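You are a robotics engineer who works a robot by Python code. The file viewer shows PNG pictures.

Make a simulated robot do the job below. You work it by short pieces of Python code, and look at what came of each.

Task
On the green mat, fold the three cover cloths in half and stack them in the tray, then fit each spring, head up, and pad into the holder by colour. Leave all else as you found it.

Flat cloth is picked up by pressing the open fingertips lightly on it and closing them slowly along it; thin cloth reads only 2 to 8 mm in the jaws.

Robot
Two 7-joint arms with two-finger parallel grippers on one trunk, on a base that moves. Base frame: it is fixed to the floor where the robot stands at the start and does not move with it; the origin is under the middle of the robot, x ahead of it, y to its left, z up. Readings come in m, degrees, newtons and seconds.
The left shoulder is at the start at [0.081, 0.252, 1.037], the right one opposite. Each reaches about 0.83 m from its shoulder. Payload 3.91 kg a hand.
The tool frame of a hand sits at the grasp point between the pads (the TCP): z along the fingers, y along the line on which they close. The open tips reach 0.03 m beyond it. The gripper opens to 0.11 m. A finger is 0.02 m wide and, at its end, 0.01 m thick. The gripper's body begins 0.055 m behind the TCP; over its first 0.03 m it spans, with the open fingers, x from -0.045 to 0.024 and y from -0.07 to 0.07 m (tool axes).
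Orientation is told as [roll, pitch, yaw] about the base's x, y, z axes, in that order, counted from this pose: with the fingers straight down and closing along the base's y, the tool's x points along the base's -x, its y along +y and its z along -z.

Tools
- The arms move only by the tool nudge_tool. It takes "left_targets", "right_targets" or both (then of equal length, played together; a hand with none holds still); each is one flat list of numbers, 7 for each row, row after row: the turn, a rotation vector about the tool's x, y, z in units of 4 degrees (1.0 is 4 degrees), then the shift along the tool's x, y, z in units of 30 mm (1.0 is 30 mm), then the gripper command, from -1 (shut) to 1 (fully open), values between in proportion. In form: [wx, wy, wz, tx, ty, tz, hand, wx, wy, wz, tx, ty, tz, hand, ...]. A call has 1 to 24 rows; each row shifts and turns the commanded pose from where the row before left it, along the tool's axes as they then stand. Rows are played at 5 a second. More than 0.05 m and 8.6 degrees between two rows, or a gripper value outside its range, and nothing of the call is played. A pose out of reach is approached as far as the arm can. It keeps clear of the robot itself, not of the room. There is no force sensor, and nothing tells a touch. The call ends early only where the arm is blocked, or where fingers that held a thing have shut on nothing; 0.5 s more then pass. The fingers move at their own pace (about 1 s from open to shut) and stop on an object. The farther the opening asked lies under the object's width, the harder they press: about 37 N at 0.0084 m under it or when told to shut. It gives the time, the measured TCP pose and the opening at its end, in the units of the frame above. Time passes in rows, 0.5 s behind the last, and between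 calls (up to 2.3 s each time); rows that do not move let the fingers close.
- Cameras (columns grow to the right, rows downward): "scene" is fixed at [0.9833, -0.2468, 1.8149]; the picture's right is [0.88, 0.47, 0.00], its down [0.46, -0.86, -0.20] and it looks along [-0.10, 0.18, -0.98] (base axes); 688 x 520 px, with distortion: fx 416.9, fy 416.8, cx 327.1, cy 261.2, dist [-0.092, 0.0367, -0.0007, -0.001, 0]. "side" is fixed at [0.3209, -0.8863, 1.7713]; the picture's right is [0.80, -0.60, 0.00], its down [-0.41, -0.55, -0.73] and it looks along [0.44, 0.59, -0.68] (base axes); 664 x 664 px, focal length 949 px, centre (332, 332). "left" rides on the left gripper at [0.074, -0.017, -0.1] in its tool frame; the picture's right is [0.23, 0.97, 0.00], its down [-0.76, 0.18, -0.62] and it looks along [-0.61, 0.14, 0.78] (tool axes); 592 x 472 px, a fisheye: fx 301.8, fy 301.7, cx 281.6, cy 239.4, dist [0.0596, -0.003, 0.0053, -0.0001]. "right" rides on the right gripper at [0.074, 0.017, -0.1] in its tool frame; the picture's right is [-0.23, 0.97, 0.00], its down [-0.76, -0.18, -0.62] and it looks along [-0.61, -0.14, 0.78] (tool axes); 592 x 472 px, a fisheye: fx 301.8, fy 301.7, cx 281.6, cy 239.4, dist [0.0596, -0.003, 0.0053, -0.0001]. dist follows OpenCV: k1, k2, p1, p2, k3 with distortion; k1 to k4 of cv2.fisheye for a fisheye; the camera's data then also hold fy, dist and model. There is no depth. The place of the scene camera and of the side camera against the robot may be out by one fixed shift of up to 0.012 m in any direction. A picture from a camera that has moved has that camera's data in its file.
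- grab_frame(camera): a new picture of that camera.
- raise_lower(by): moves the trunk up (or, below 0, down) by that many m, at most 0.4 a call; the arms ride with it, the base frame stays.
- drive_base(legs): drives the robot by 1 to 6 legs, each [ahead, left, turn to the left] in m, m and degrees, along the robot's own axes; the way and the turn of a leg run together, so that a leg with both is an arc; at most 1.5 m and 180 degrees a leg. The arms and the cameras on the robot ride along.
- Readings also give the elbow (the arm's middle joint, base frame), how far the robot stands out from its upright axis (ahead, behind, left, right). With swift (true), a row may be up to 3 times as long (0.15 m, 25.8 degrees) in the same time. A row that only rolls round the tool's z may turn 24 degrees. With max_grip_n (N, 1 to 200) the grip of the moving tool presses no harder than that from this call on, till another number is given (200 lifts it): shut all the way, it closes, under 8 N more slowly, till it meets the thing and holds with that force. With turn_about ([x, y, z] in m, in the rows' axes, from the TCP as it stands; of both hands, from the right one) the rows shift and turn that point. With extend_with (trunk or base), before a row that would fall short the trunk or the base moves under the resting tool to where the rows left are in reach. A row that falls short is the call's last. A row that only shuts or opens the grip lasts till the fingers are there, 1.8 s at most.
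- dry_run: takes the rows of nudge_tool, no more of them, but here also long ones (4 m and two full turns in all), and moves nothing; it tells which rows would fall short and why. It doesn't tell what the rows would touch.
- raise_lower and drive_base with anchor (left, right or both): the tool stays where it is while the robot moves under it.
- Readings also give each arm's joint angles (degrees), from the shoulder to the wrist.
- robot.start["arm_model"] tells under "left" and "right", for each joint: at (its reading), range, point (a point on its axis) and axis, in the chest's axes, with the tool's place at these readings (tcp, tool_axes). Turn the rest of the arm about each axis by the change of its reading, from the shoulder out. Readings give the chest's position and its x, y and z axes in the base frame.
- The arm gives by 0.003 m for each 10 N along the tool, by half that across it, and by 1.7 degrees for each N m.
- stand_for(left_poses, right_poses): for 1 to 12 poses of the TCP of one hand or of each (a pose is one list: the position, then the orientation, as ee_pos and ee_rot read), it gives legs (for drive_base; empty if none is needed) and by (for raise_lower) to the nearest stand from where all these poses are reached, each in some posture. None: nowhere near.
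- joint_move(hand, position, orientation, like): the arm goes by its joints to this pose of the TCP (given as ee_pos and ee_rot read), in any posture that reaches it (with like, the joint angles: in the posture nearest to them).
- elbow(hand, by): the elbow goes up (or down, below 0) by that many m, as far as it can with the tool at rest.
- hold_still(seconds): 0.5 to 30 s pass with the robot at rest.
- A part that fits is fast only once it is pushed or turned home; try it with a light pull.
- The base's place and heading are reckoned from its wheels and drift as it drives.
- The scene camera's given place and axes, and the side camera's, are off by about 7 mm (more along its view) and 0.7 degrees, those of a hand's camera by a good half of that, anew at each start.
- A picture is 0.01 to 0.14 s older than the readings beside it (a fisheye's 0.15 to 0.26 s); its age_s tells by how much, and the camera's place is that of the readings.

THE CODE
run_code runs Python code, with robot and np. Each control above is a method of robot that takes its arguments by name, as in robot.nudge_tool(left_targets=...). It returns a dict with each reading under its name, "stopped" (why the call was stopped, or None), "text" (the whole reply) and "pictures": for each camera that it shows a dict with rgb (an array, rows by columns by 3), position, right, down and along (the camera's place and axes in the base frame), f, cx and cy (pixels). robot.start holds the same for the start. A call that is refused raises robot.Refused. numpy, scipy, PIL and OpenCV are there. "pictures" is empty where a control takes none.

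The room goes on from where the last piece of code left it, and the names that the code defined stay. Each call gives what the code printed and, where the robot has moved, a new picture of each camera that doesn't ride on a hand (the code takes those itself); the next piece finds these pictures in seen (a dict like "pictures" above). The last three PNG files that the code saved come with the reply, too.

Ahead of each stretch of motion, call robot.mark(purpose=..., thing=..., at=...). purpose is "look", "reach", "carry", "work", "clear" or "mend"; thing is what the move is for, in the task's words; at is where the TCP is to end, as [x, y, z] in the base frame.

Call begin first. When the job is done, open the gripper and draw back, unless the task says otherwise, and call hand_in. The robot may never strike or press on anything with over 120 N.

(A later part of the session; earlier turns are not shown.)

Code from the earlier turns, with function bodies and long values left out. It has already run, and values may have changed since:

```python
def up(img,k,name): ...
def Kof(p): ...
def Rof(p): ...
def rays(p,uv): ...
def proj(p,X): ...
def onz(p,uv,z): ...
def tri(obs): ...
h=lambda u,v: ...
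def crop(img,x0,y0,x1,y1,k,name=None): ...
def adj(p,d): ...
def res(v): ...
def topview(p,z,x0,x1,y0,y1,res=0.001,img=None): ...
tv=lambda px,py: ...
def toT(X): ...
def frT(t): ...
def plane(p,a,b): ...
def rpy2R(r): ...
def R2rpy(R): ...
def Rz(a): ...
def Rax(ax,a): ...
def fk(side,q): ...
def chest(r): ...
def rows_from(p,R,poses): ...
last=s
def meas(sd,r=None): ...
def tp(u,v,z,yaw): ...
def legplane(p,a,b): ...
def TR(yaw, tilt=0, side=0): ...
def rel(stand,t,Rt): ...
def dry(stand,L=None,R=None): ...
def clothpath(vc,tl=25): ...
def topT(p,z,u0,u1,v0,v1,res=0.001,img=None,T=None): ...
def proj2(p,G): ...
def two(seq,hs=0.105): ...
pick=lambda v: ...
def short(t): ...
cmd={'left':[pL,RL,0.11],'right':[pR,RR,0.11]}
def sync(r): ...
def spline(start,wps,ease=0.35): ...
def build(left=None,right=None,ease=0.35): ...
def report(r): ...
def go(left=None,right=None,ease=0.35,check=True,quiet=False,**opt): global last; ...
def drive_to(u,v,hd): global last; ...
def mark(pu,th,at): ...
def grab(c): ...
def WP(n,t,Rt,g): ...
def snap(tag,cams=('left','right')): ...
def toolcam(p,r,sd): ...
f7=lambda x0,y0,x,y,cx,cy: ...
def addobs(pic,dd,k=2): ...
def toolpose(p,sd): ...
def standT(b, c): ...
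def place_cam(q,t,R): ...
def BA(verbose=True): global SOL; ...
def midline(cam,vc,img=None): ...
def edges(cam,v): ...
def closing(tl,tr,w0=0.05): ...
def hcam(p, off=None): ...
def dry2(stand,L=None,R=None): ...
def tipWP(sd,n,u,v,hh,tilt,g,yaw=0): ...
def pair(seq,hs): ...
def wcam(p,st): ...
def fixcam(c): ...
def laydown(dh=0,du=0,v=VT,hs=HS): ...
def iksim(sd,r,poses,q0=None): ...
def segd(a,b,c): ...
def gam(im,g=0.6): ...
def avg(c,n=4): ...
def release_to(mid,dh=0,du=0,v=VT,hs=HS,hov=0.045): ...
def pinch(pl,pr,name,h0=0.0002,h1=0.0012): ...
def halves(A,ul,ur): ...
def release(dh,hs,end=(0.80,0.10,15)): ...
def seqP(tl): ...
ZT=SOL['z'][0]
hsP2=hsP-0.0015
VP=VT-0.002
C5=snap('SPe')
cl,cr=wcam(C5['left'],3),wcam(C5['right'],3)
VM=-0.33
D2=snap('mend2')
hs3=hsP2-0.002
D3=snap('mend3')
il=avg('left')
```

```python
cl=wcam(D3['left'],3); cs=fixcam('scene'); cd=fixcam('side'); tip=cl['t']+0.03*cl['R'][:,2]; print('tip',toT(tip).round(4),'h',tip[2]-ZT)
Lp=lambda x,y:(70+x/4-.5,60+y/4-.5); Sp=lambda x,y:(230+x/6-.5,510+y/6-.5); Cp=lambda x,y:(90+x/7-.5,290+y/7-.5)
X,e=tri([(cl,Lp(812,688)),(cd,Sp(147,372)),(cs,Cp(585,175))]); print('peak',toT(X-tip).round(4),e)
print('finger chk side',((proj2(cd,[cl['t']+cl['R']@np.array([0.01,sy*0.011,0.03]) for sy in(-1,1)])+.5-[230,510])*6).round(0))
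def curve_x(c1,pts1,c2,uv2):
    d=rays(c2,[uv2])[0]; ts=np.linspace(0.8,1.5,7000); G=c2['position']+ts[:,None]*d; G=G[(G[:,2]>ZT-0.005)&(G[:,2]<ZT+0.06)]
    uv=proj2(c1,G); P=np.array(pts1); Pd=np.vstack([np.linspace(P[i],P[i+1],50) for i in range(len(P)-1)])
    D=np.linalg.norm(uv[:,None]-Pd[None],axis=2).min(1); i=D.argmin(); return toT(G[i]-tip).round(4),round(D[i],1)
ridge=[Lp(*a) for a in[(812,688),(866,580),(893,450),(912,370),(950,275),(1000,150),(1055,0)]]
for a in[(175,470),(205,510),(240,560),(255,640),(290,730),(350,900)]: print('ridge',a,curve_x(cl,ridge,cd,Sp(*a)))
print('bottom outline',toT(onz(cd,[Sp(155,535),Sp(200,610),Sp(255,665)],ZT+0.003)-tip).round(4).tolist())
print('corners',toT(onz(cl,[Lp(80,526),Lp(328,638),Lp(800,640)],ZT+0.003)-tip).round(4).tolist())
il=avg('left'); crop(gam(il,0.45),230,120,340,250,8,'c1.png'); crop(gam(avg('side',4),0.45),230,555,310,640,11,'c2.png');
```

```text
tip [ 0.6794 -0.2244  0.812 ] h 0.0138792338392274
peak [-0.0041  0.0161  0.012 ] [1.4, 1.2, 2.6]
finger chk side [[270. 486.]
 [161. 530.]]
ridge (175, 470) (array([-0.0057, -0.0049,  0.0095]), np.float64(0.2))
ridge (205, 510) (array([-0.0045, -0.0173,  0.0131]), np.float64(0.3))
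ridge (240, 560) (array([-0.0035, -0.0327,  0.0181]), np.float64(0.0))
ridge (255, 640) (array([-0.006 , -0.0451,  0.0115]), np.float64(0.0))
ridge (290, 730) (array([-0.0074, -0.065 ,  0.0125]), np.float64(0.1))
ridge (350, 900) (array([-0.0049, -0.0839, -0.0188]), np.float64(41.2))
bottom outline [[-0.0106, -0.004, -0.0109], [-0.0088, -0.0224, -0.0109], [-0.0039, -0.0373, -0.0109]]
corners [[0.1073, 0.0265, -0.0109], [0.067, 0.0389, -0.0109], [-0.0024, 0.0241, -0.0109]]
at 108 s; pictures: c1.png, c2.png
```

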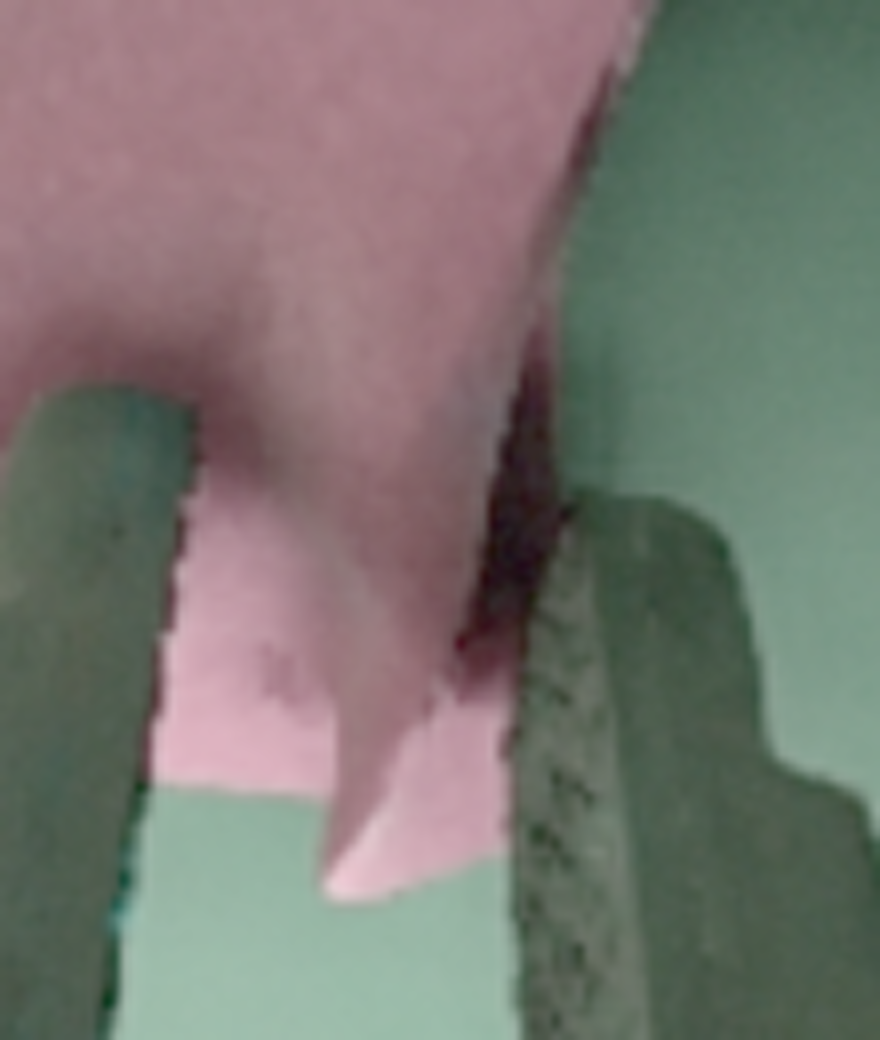

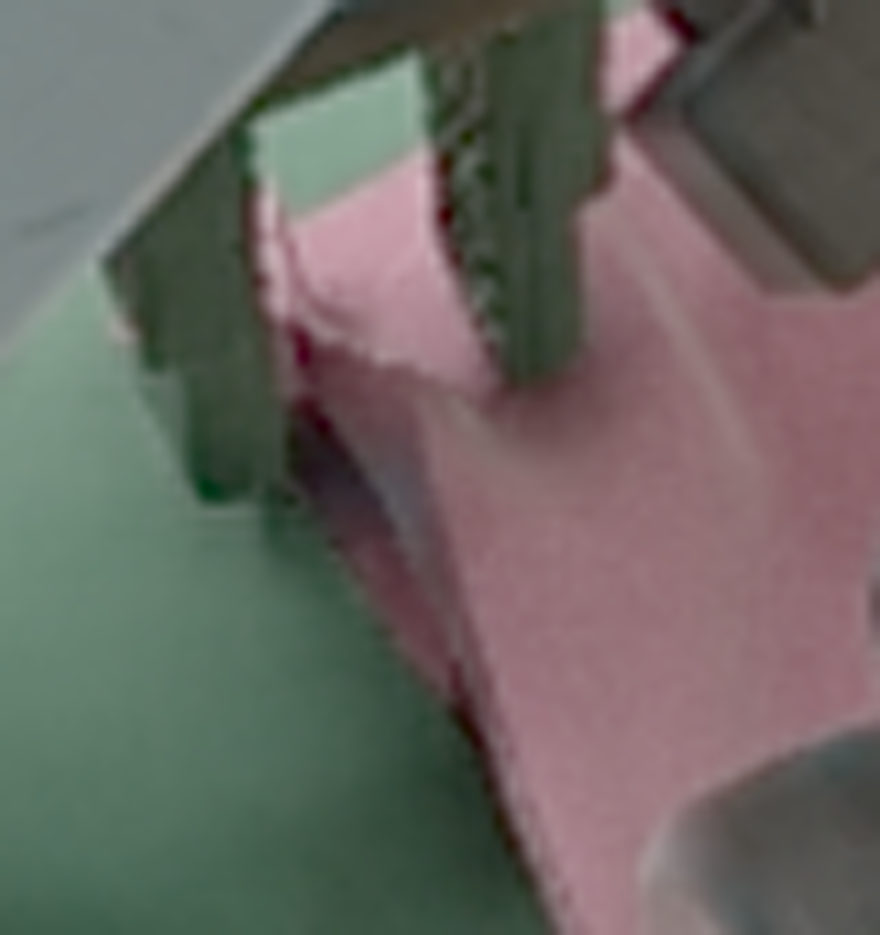

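```python
uL,vL=0.677,VM+hs3-0.018
mark('mend','pink cover cloth',frT([uL,vL,0.842]))
go(left=[tipWP('left',2,0.678,VM+hs3-0.007,0.018,0,0.026),tipWP('left',2,uL,vL,0.017,0,0.026),tipWP('left',2,uL,vL,0.0135,0,0.024),tipWP('left',1,uL,vL,0.0135,0,0.013),tipWP('left',1,uL,vL,0.0135,0,0)],ease=0.6)
D4=snap('mend4',('left',)); up(gam(D4['left']['rgb'],.7),2,'left.png')
crop(gam(grab('side')['rgb'],0.5),230,540,330,664,8,'c2.png');
```

```text
t 119.9 stopped None base [0.2399, -0.3765, -17.8] chest [0.3027, -0.398, 1.0482]
  left T [ 0.678  -0.2425  0.8426] rot [-0.1, 0.3, 77.9] err mm [-0.  -0.3 -0. ] deg 0.35 w 0.0029 elb [0.72  0.057 1.098] q [137.3, 34.3, -104.6, 134.2, -86.8, 77.0, 13.6]
  right T [ 0.6768 -0.4344  0.8358] rot [-0.1, -0.1, -101.9] err mm [-0.2  0.4 -0.3] deg 0.15 w 0.0025 elb [ 0.661 -0.738  1.076] q [131.9, 28.0, -100.4, 127.2, -88.0, 80.5, 2.7]
at 120 s; pictures: scene, side, left.png, c2.png
```

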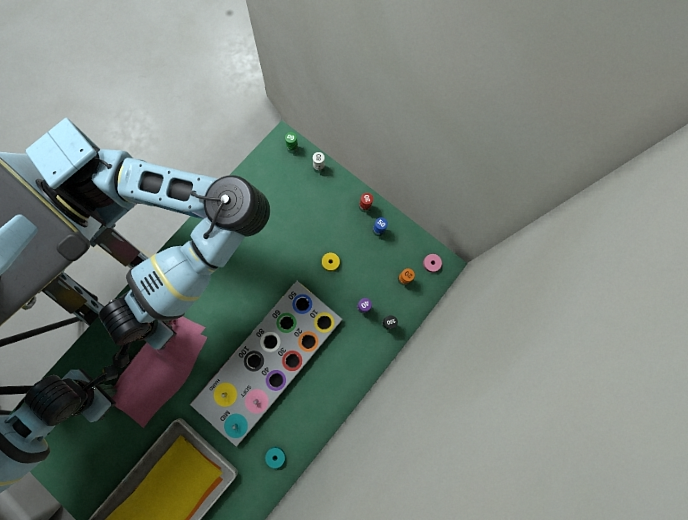

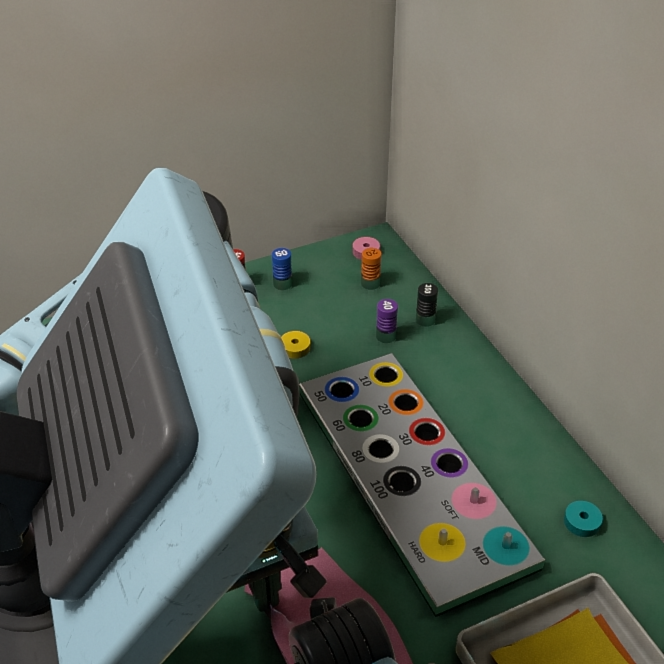

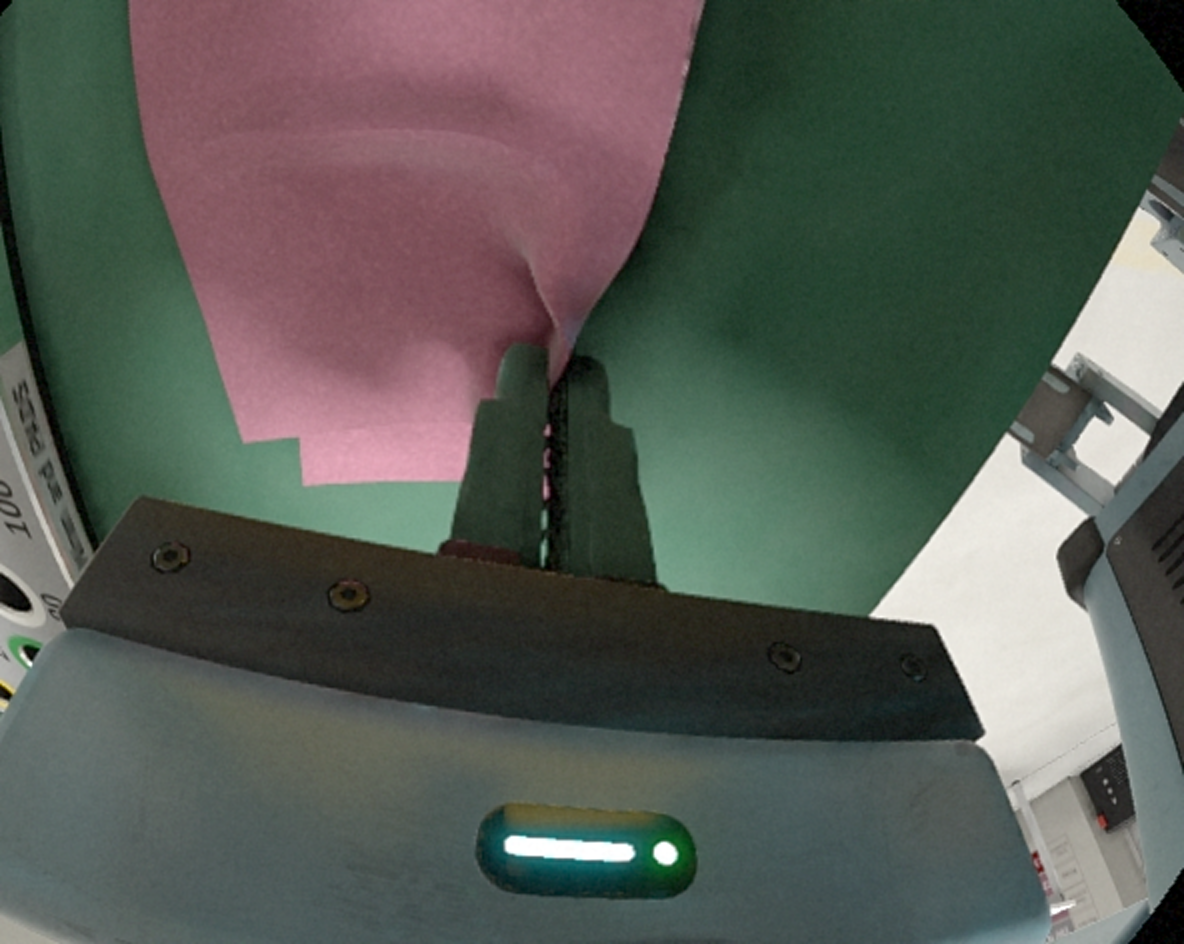

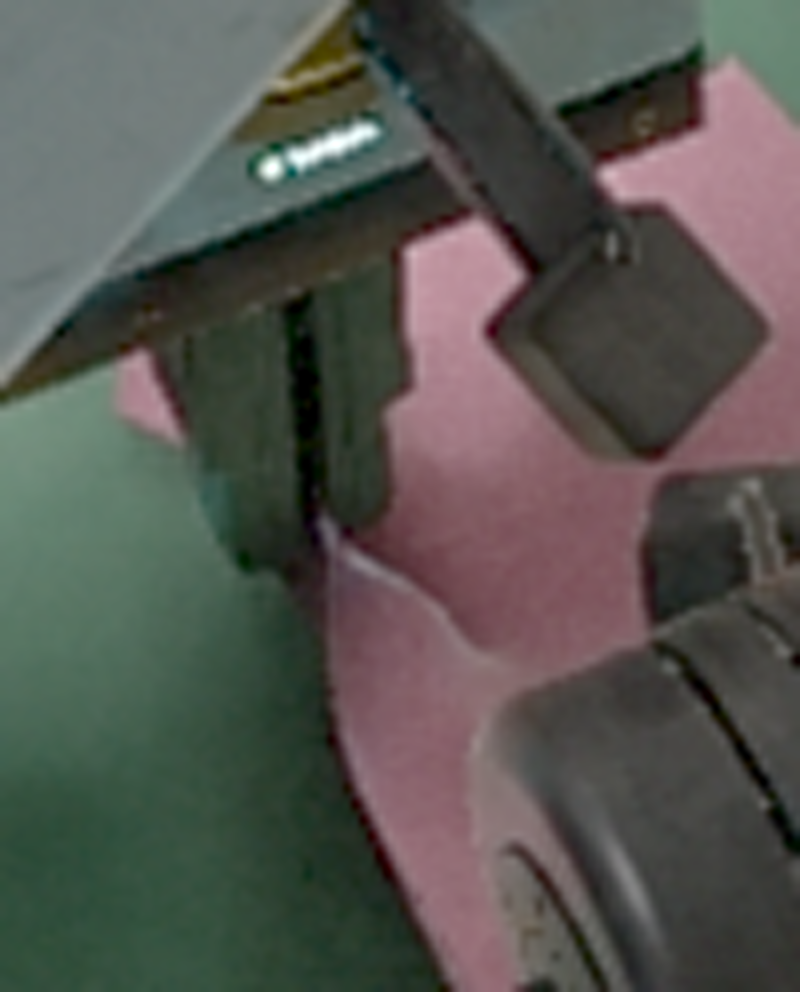

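```python
vR=VM-(hsP2-0.001); vC=(vL+vR)/2; hs4=(vL-vR)/2; print(vC,hs4)
mark('mend','pink cover cloth',frT([0.74,vC+hs4,0.99]))
go(**pair([(4,0.688,vC,0.04,0,0),(8,0.74,vC-0.02,0.165,6,0)],hs4),ease=0.25)
D5=snap('mend5'); up(gam(D5['left']['rgb'],.8),2,'left.png'); up(gam(D5['right']['rgb'],.8),2,'right.png')
crop(gam(grab('scene')['rgb'],0.6),70,290,230,470,6,'c3.png');
```

```text
-0.3395 0.09628874047964094
t 122.7 stopped None base [0.2399, -0.3765, -17.8] chest [0.3028, -0.3981, 1.0475]
  left T [ 0.7378 -0.2627  0.9939] rot [-5.8, 0.2, 78.1] err mm [-0.1 -0.5 -0.1] deg 0.29 w 0.0029 elb [0.699 0.046 1.173] q [151.2, 31.8, -92.8, 118.2, -69.7, 89.4, 1.5]
  right T [ 0.7337 -0.4544  0.992 ] rot [6.0, 0.0, -101.8] err mm [-0.2  0.4  0. ] deg 0.15 w 0.0025 elb [ 0.633 -0.751  1.152] q [146.1, 31.0, -88.6, 115.5, -72.9, 92.2, -10.6]
at 124 s; pictures: scene, side, left.png, right.png, c3.png
```

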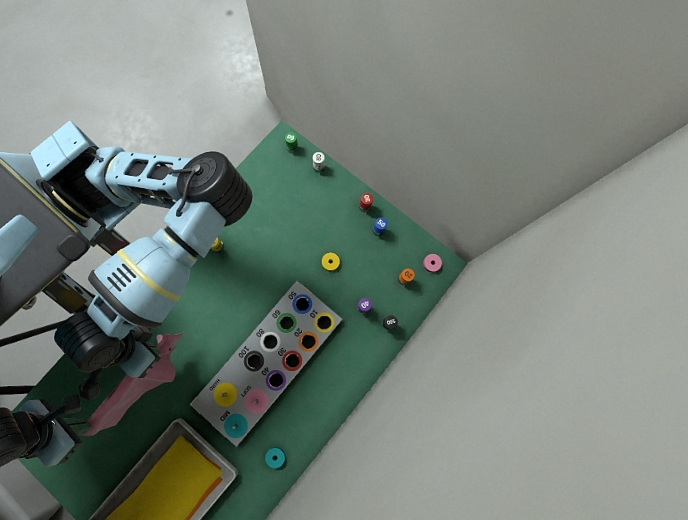

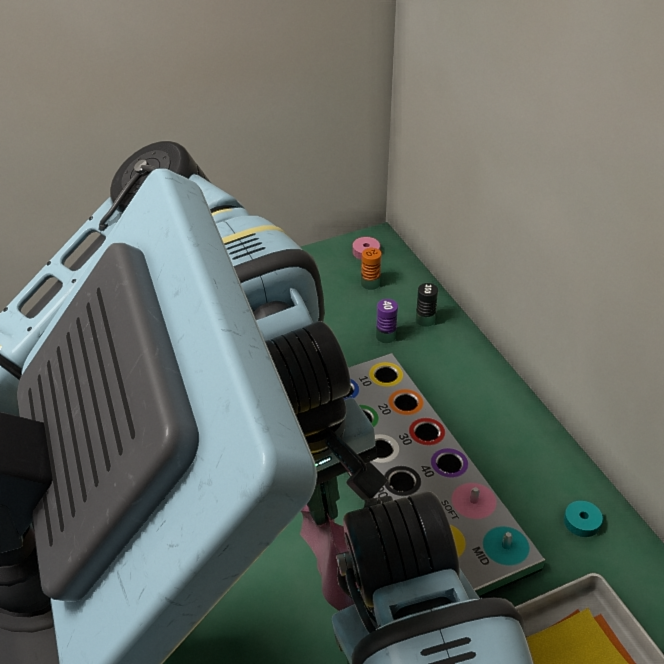

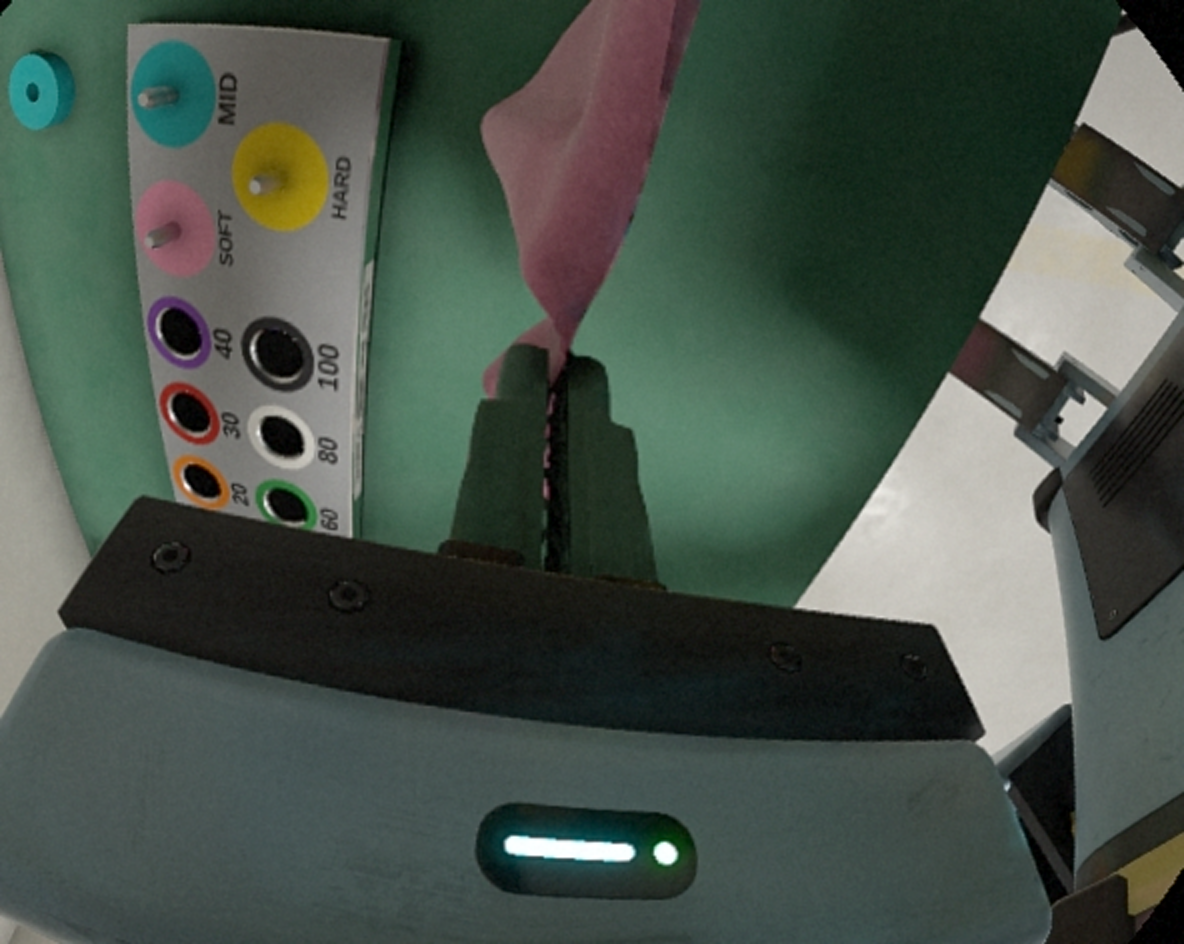

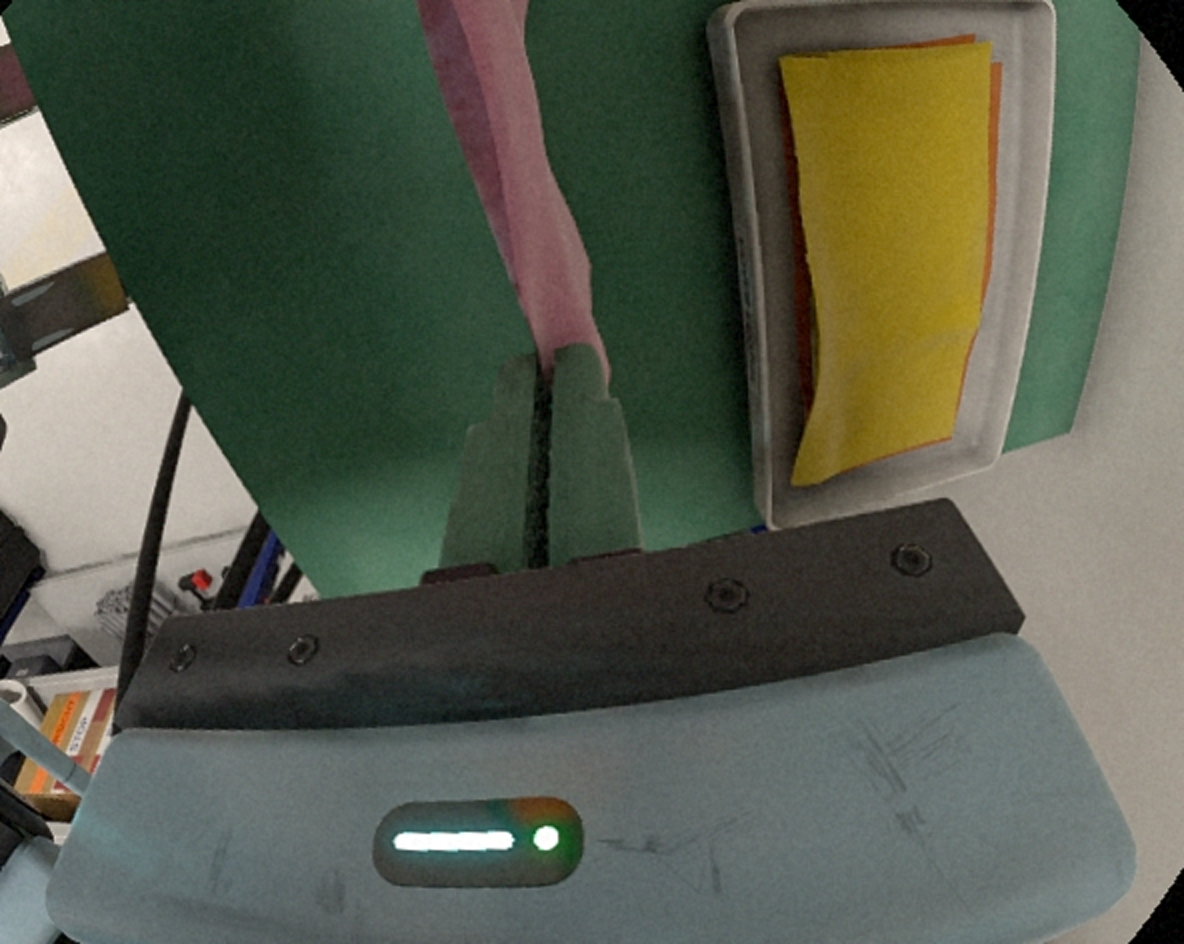

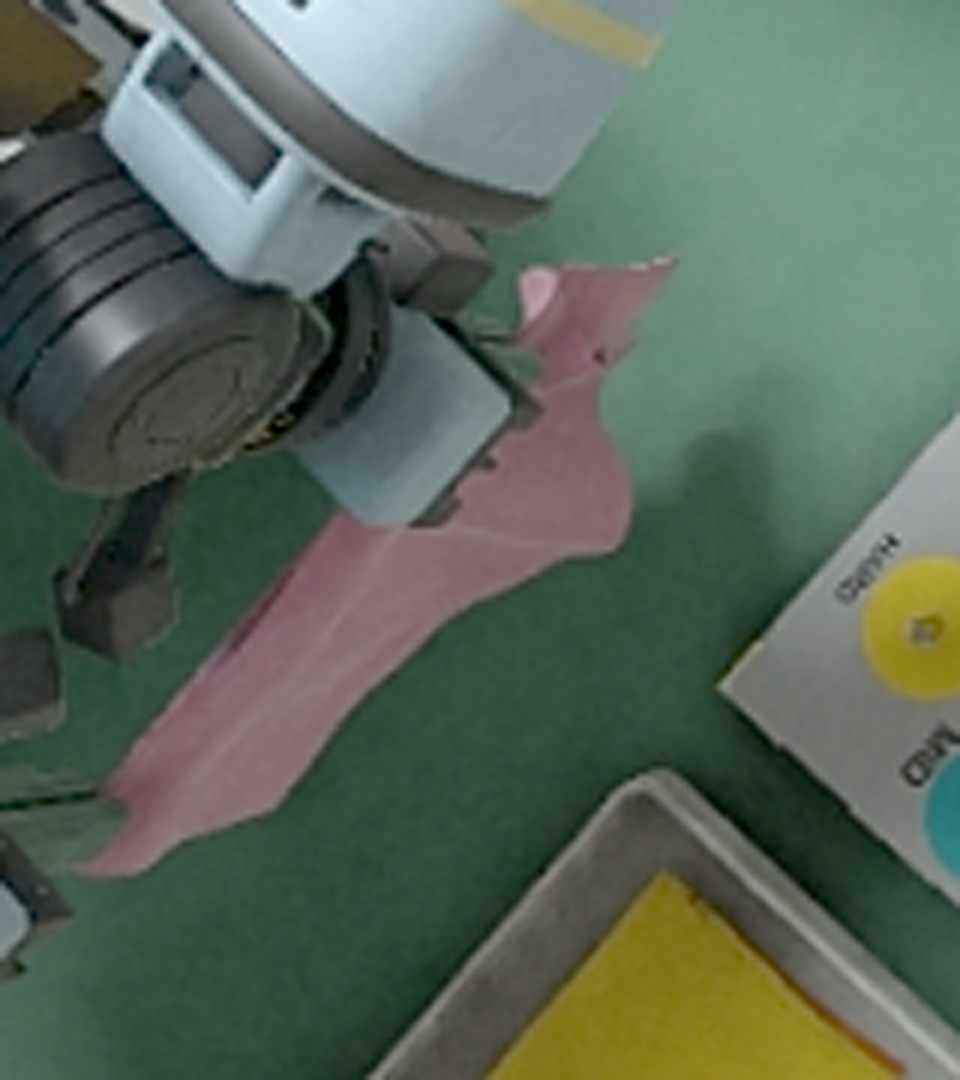

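```python
hs5=hs4+0.005; VP2=-0.638+hs5; print(VP2)
mark('carry','pink cover cloth',frT([0.872,VP2+hs5,0.855]))
go(**pair([(4,0.815,-0.43,0.19,14,0),(4,0.935,-0.515,0.187,23,0),(6,1.004,VP2,0.157,28,0)],hs5),ease=0.15)
D6=snap('mend6'); up(gam(D6['left']['rgb'],.7),2,'left.png'); up(gam(D6['right']['rgb'],.7),2,'right.png')
crop(gam(grab('side')['rgb'],0.5),540,500,664,664,6,'c3.png');
```

```text
-0.536711259520359
t 127.9 stopped None base [0.2399, -0.3765, -17.8] chest [0.303, -0.3975, 1.0483]
  left T [ 0.9888 -0.4389  0.9824] rot [-27.8, 0.6, 77.4] err mm [-2.1 -4.4 -0.2] deg 0.91 w 0.0029 elb [ 0.723 -0.184  1.128] q [140.9, -8.2, -100.7, 47.4, -92.6, 77.7, -28.3]
  right T [ 0.9863 -0.633   0.9808] rot [28.1, 0.5, -101.2] err mm [-0.6  4.   0.2] deg 0.91 w 0.0025 elb [ 0.629 -0.781  1.1  ] q [136.6, 36.9, -91.9, 76.1, -96.5, 74.4, -55.5]
at 129 s; pictures: scene, side, left.png, right.png, c3.png
```

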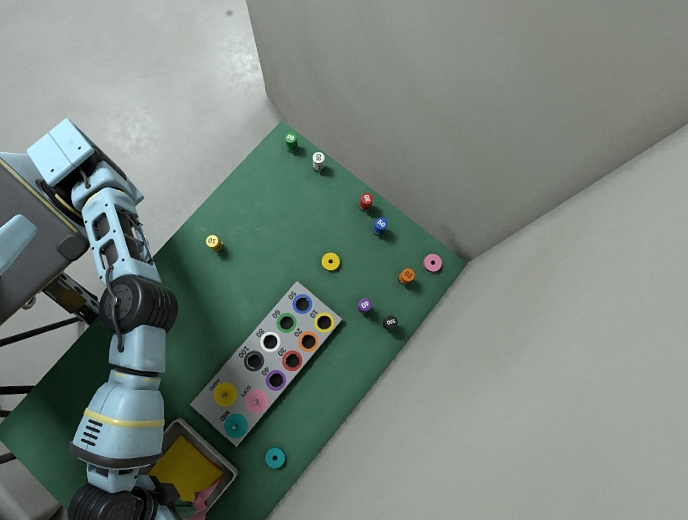

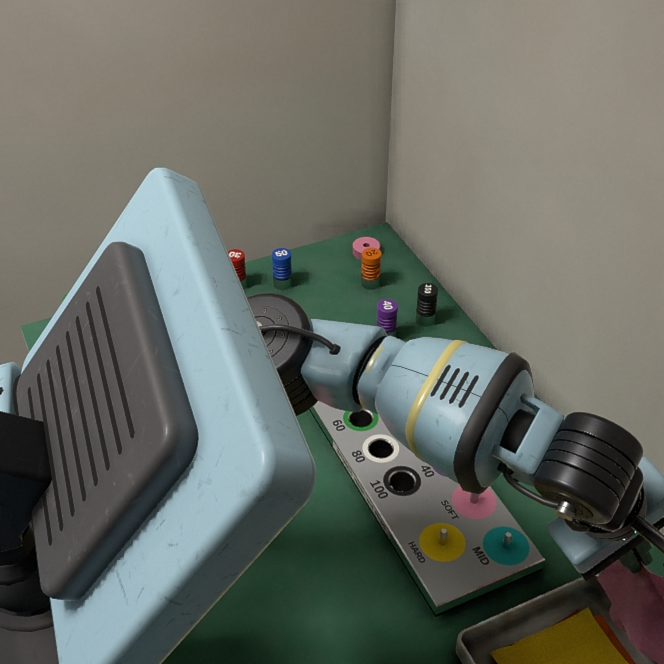

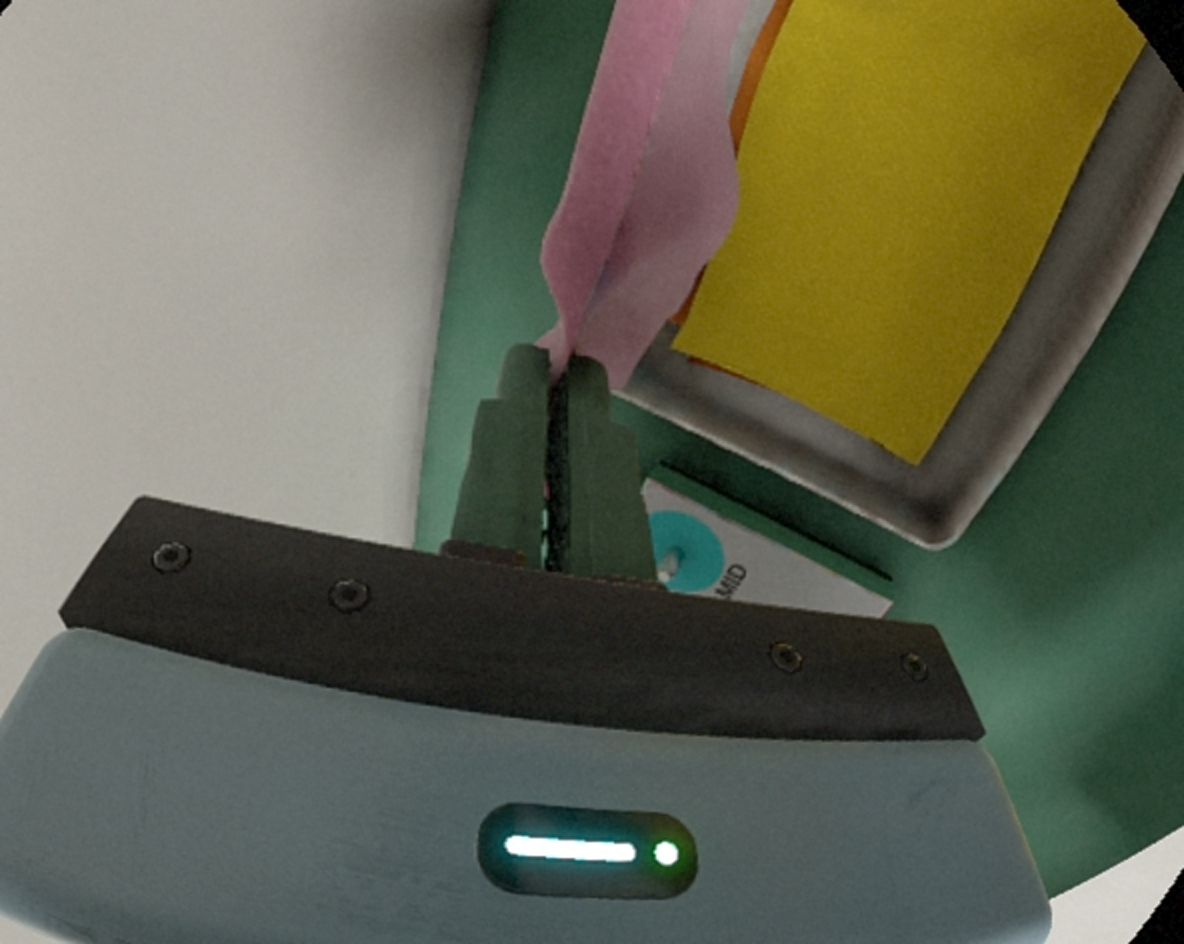

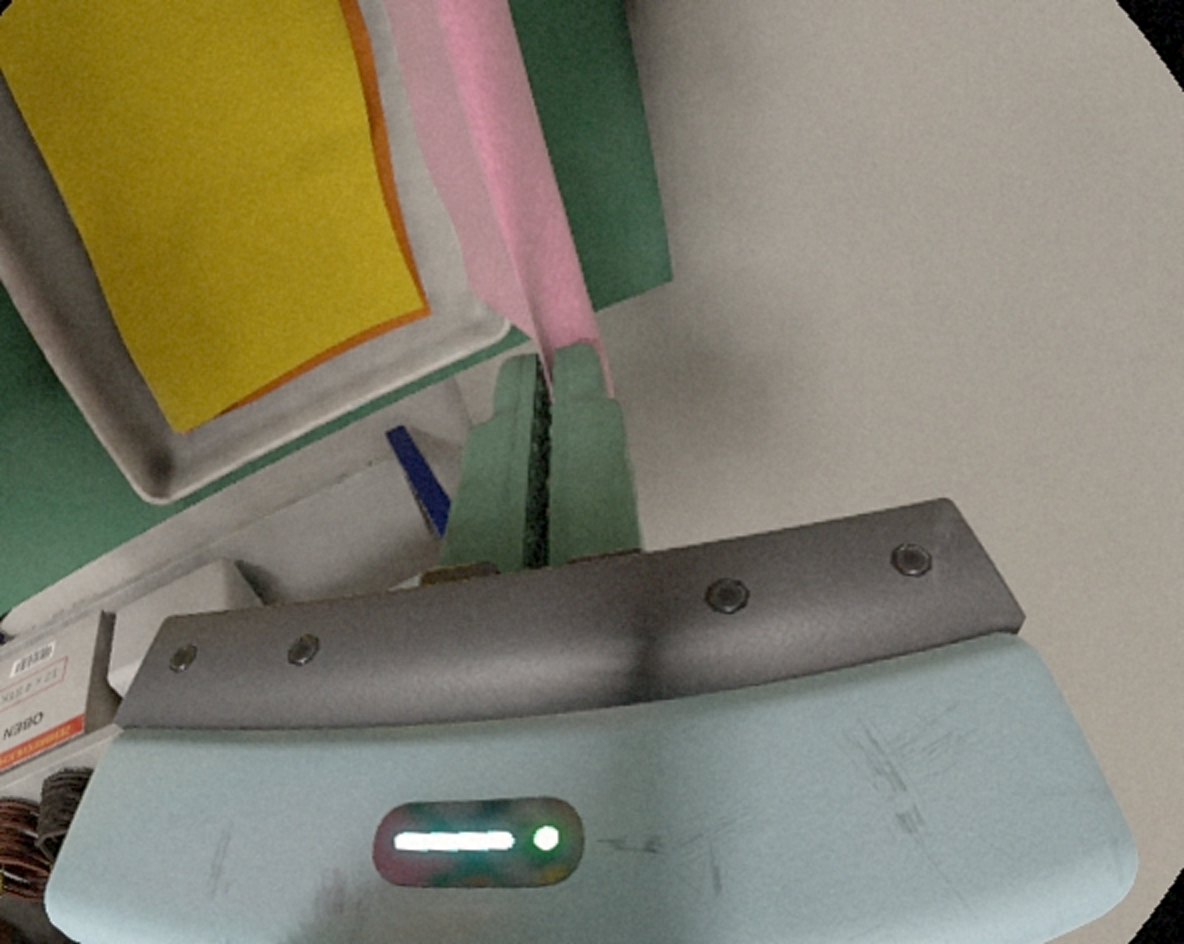

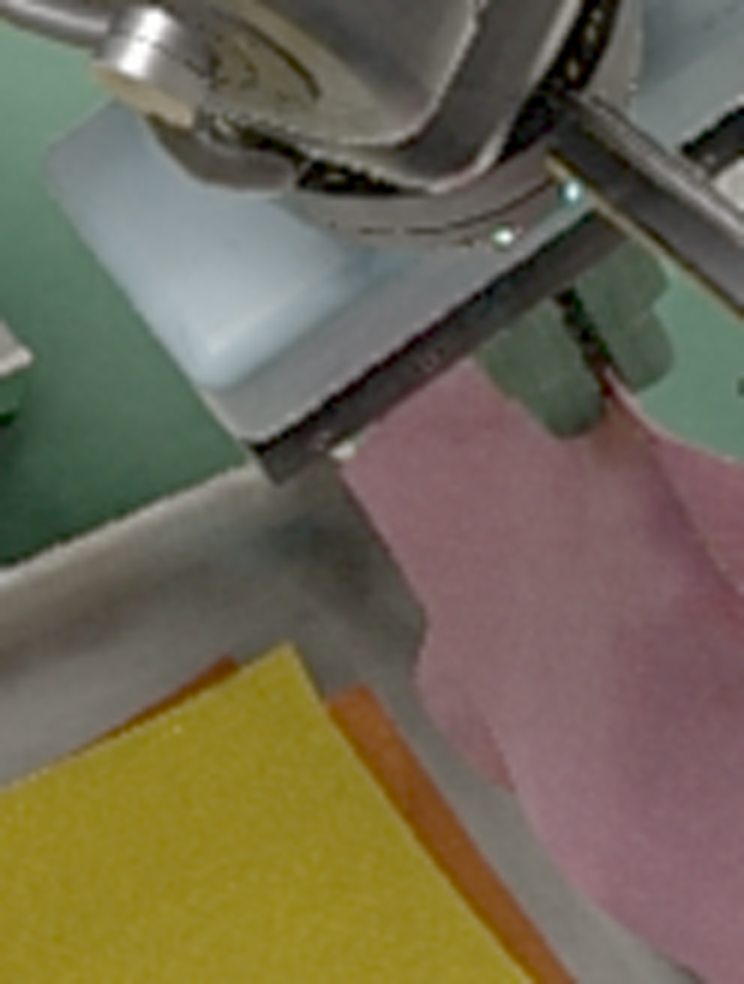

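```python
hs6=hs4+0.0005; VP3=-0.639+hs6; dh=0.010
go(**pair([(4,1.001,VP3,0.122+dh,28,0),(3,0.975,VP3,0.096+dh,29,0),(4,0.936,VP3,0.060+dh,30,0),(3,0.903,VP3,0.032+dh,31,0),(3,0.889,VP3,0.019+dh,31,0)],hs6),ease=0.3)
D7=snap('mend7'); up(gam(D7['left']['rgb'],.7),2,'left.png'); up(gam(D7['right']['rgb'],.7),2,'right.png')
crop(gam(grab('scene')['rgb'],0.6),100,415,250,520,8,'c3.png');
```

```text
t 132.7 stopped None base [0.2399, -0.3765, -17.8] chest [0.3027, -0.3978, 1.0495]
  left T [ 0.8744 -0.4461  0.8544] rot [-30.8, 0.2, 77.8] err mm [-0.1 -1.7  0.6] deg 0.38 w 0.0029 elb [ 0.738 -0.153  1.108] q [137.6, -2.6, -110.1, 84.9, -105.8, 72.6, 8.1]
  right T [ 0.8708 -0.6372  0.852 ] rot [31.0, -0.1, -101.5] err mm [0.3 0.8 0.2] deg 0.46 w 0.0025 elb [ 0.557 -0.856  1.048] q [127.6, 55.5, -99.1, 112.2, -116.2, 65.3, -32.4]
at 133 s; pictures: scene, side, left.png, right.png, c3.png
```

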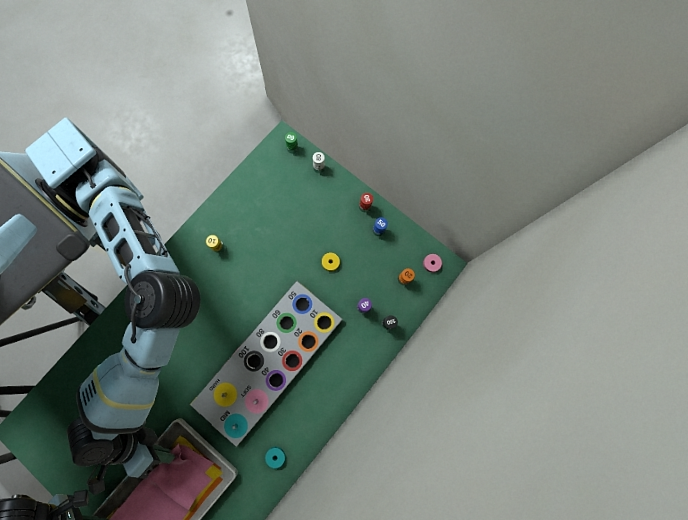

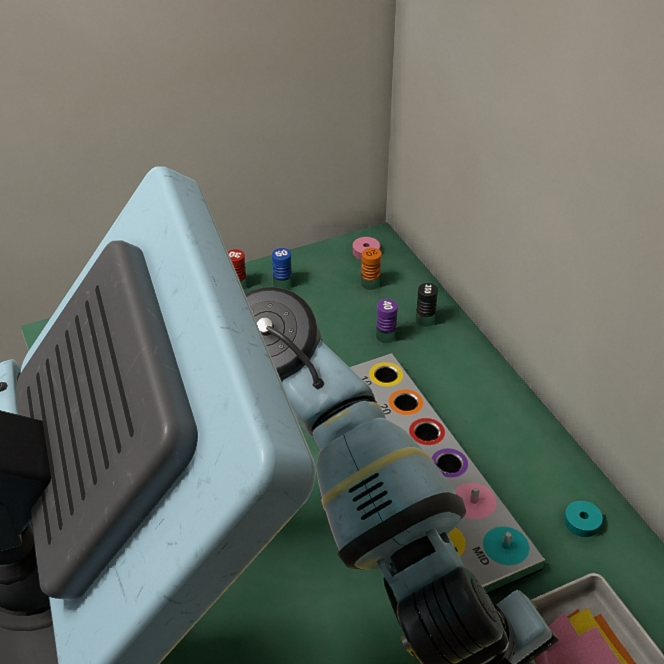

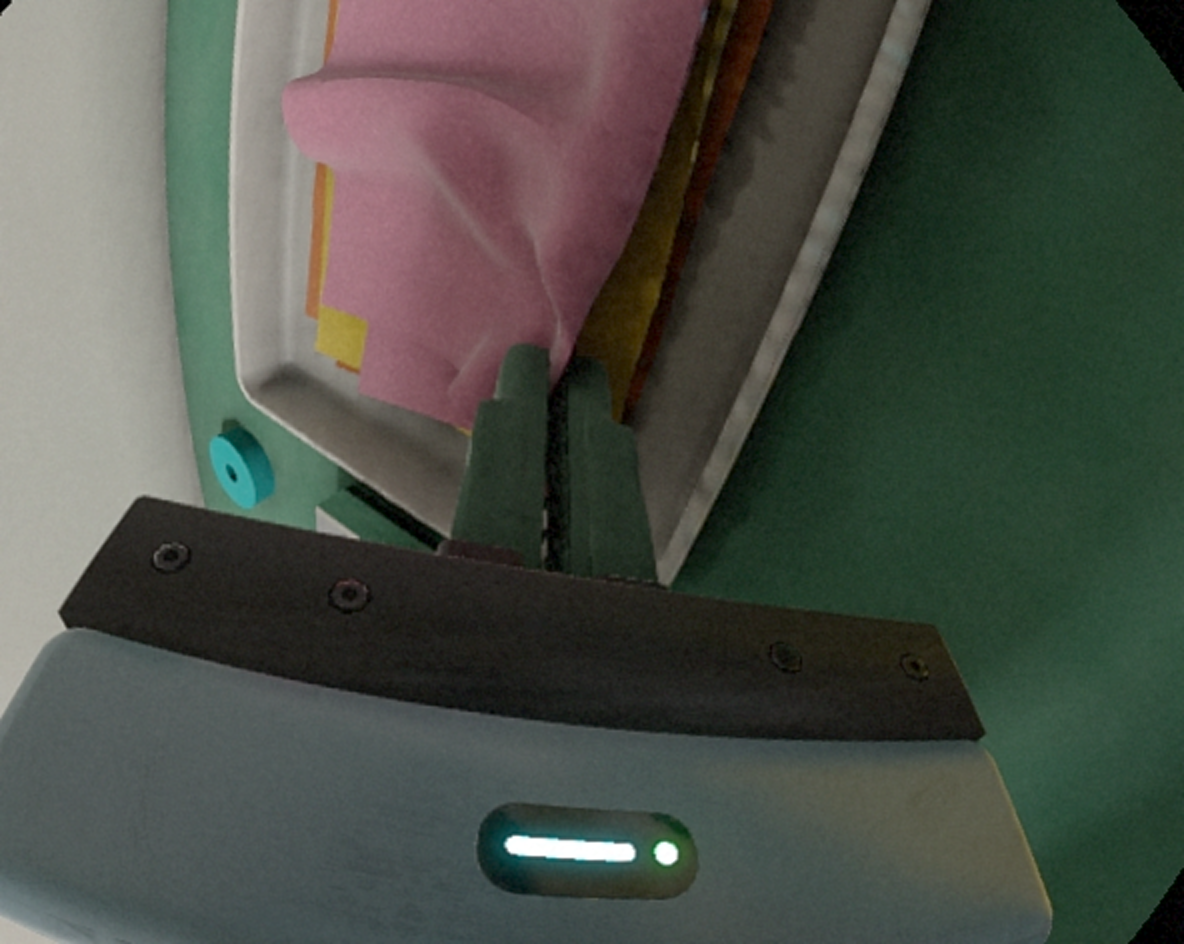

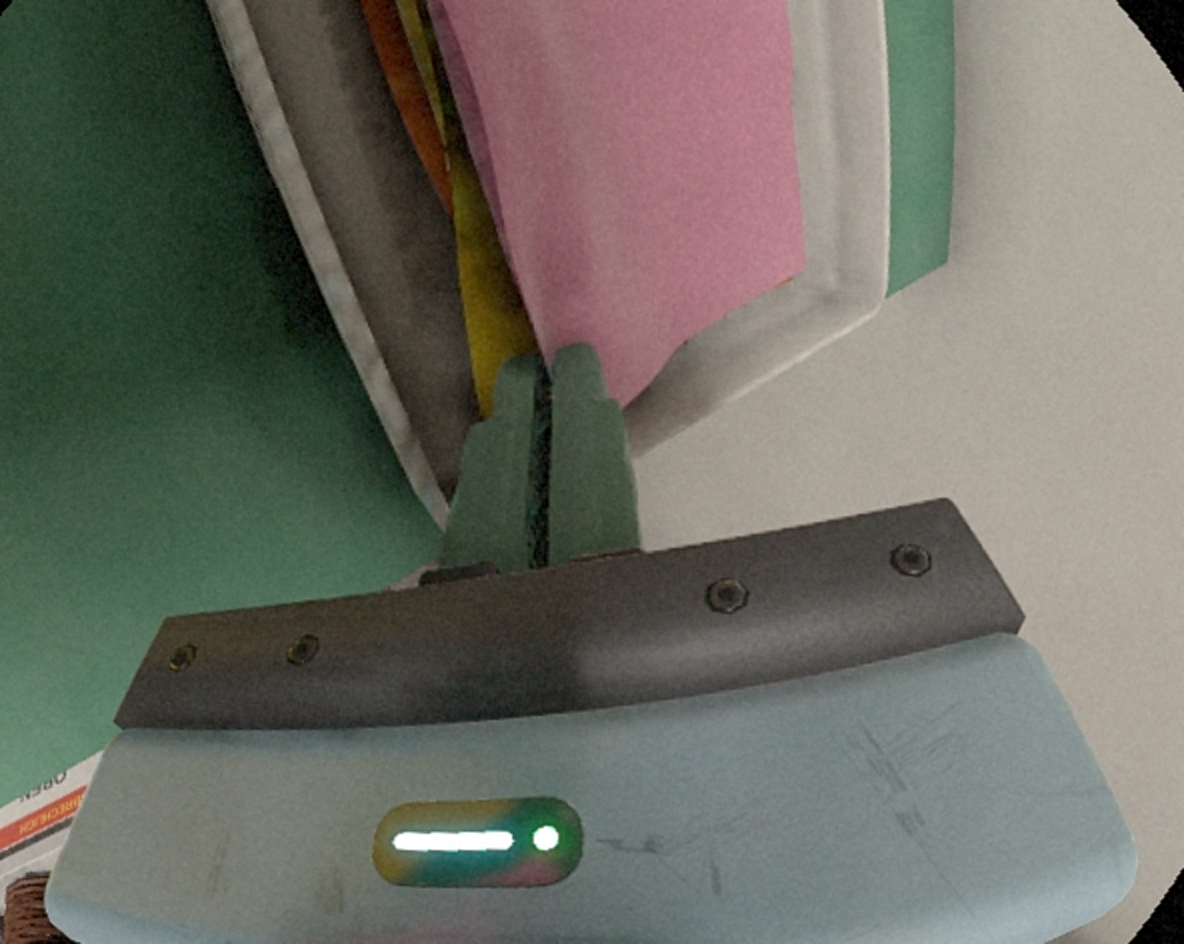

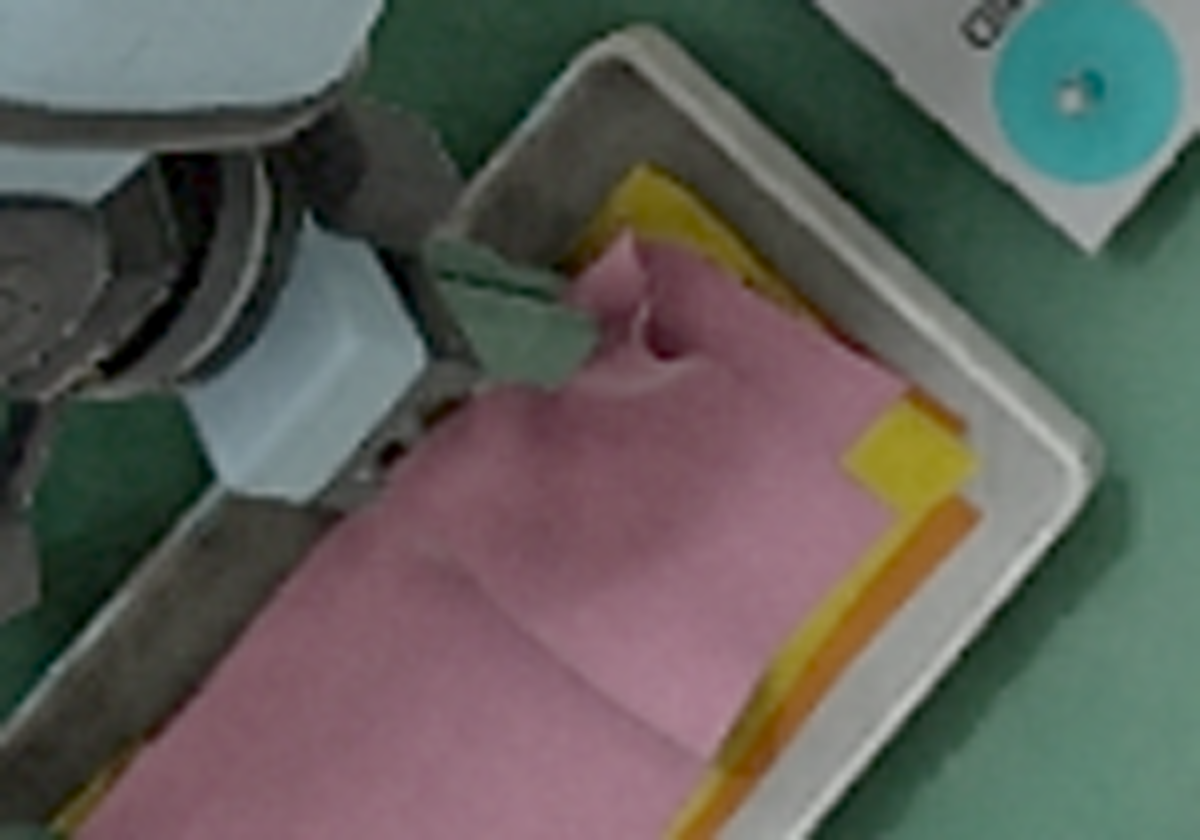

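```python
VM=-0.39
mark('mend','pink cover cloth',frT([0.70,VM+hs6,0.84]))
go(**pair([(4,0.92,VP3,0.085,29,0),(5,0.945,VP3+0.005,0.172,25,0),(5,0.87,-0.45,0.185,18,0),(6,0.812,VM,0.14,14,0)],hs4),ease=0.25)
go(**pair([(3,0.808,VM,0.115,14,0),(3,0.785,VM,0.091,16,0),(4,0.749,VM,0.054,19,0),(3,0.720,VM,0.027,22,0),(3,0.703,VM,0.016,24,0),(1,0.703,VM,0.016,24,0.018),(3,0.692,VM,0.045,21,0.028),(4,0.715,VM,0.085,10,0.04)],hs4),ease=0.3)
E1=snap('mend8'); up(gam(E1['left']['rgb'],.8),2,'left.png'); up(gam(E1['right']['rgb'],.8),2,'right.png')
crop(gam(grab('scene')['rgb'],0.6),70,300,230,480,6,'c3.png');
```

```text
t 137.3 stopped None base [0.2399, -0.3765, -17.8] chest [0.303, -0.3977, 1.0475]
  left T [ 0.8053 -0.293   0.9674] rot [-14.2, -0.1, 77.9] err mm [-0.4 -0.3 -0.8] deg 0.27 w 0.0029 elb [0.716 0.013 1.163] q [148.4, 25.8, -97.8, 109.8, -82.4, 85.3, -1.8]
  right T [ 0.8014 -0.4851  0.9661] rot [14.4, -0.1, -101.8] err mm [-0.3  0.2 -0.1] deg 0.44 w 0.0025 elb [ 0.632 -0.767  1.128] q [142.1, 34.1, -91.6, 111.3, -86.4, 88.1, -18.4]
t 142.9 stopped None base [0.2399, -0.3765, -17.8] chest [0.303, -0.3976, 1.0478]
  left T [ 0.7106 -0.2929  0.914 ] rot [-9.8, 0.1, 77.9] err mm [-0.1 -0.2  0.3] deg 0.27 w 0.0399 elb [0.723 0.009 1.148] q [145.3, 25.4, -98.3, 126.5, -83.1, 81.9, 15.2]
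  right T [ 0.7063 -0.4845  0.9122] rot [10.0, 0.3, -101.7] err mm [-0.5  0.8  0.5] deg 0.39 w 0.0397 elb [ 0.618 -0.789  1.112] q [139.8, 38.8, -94.2, 130.6, -86.7, 85.3, -4.2]
at 143 s; pictures: scene, side, left.png, right.png, c3.png
```

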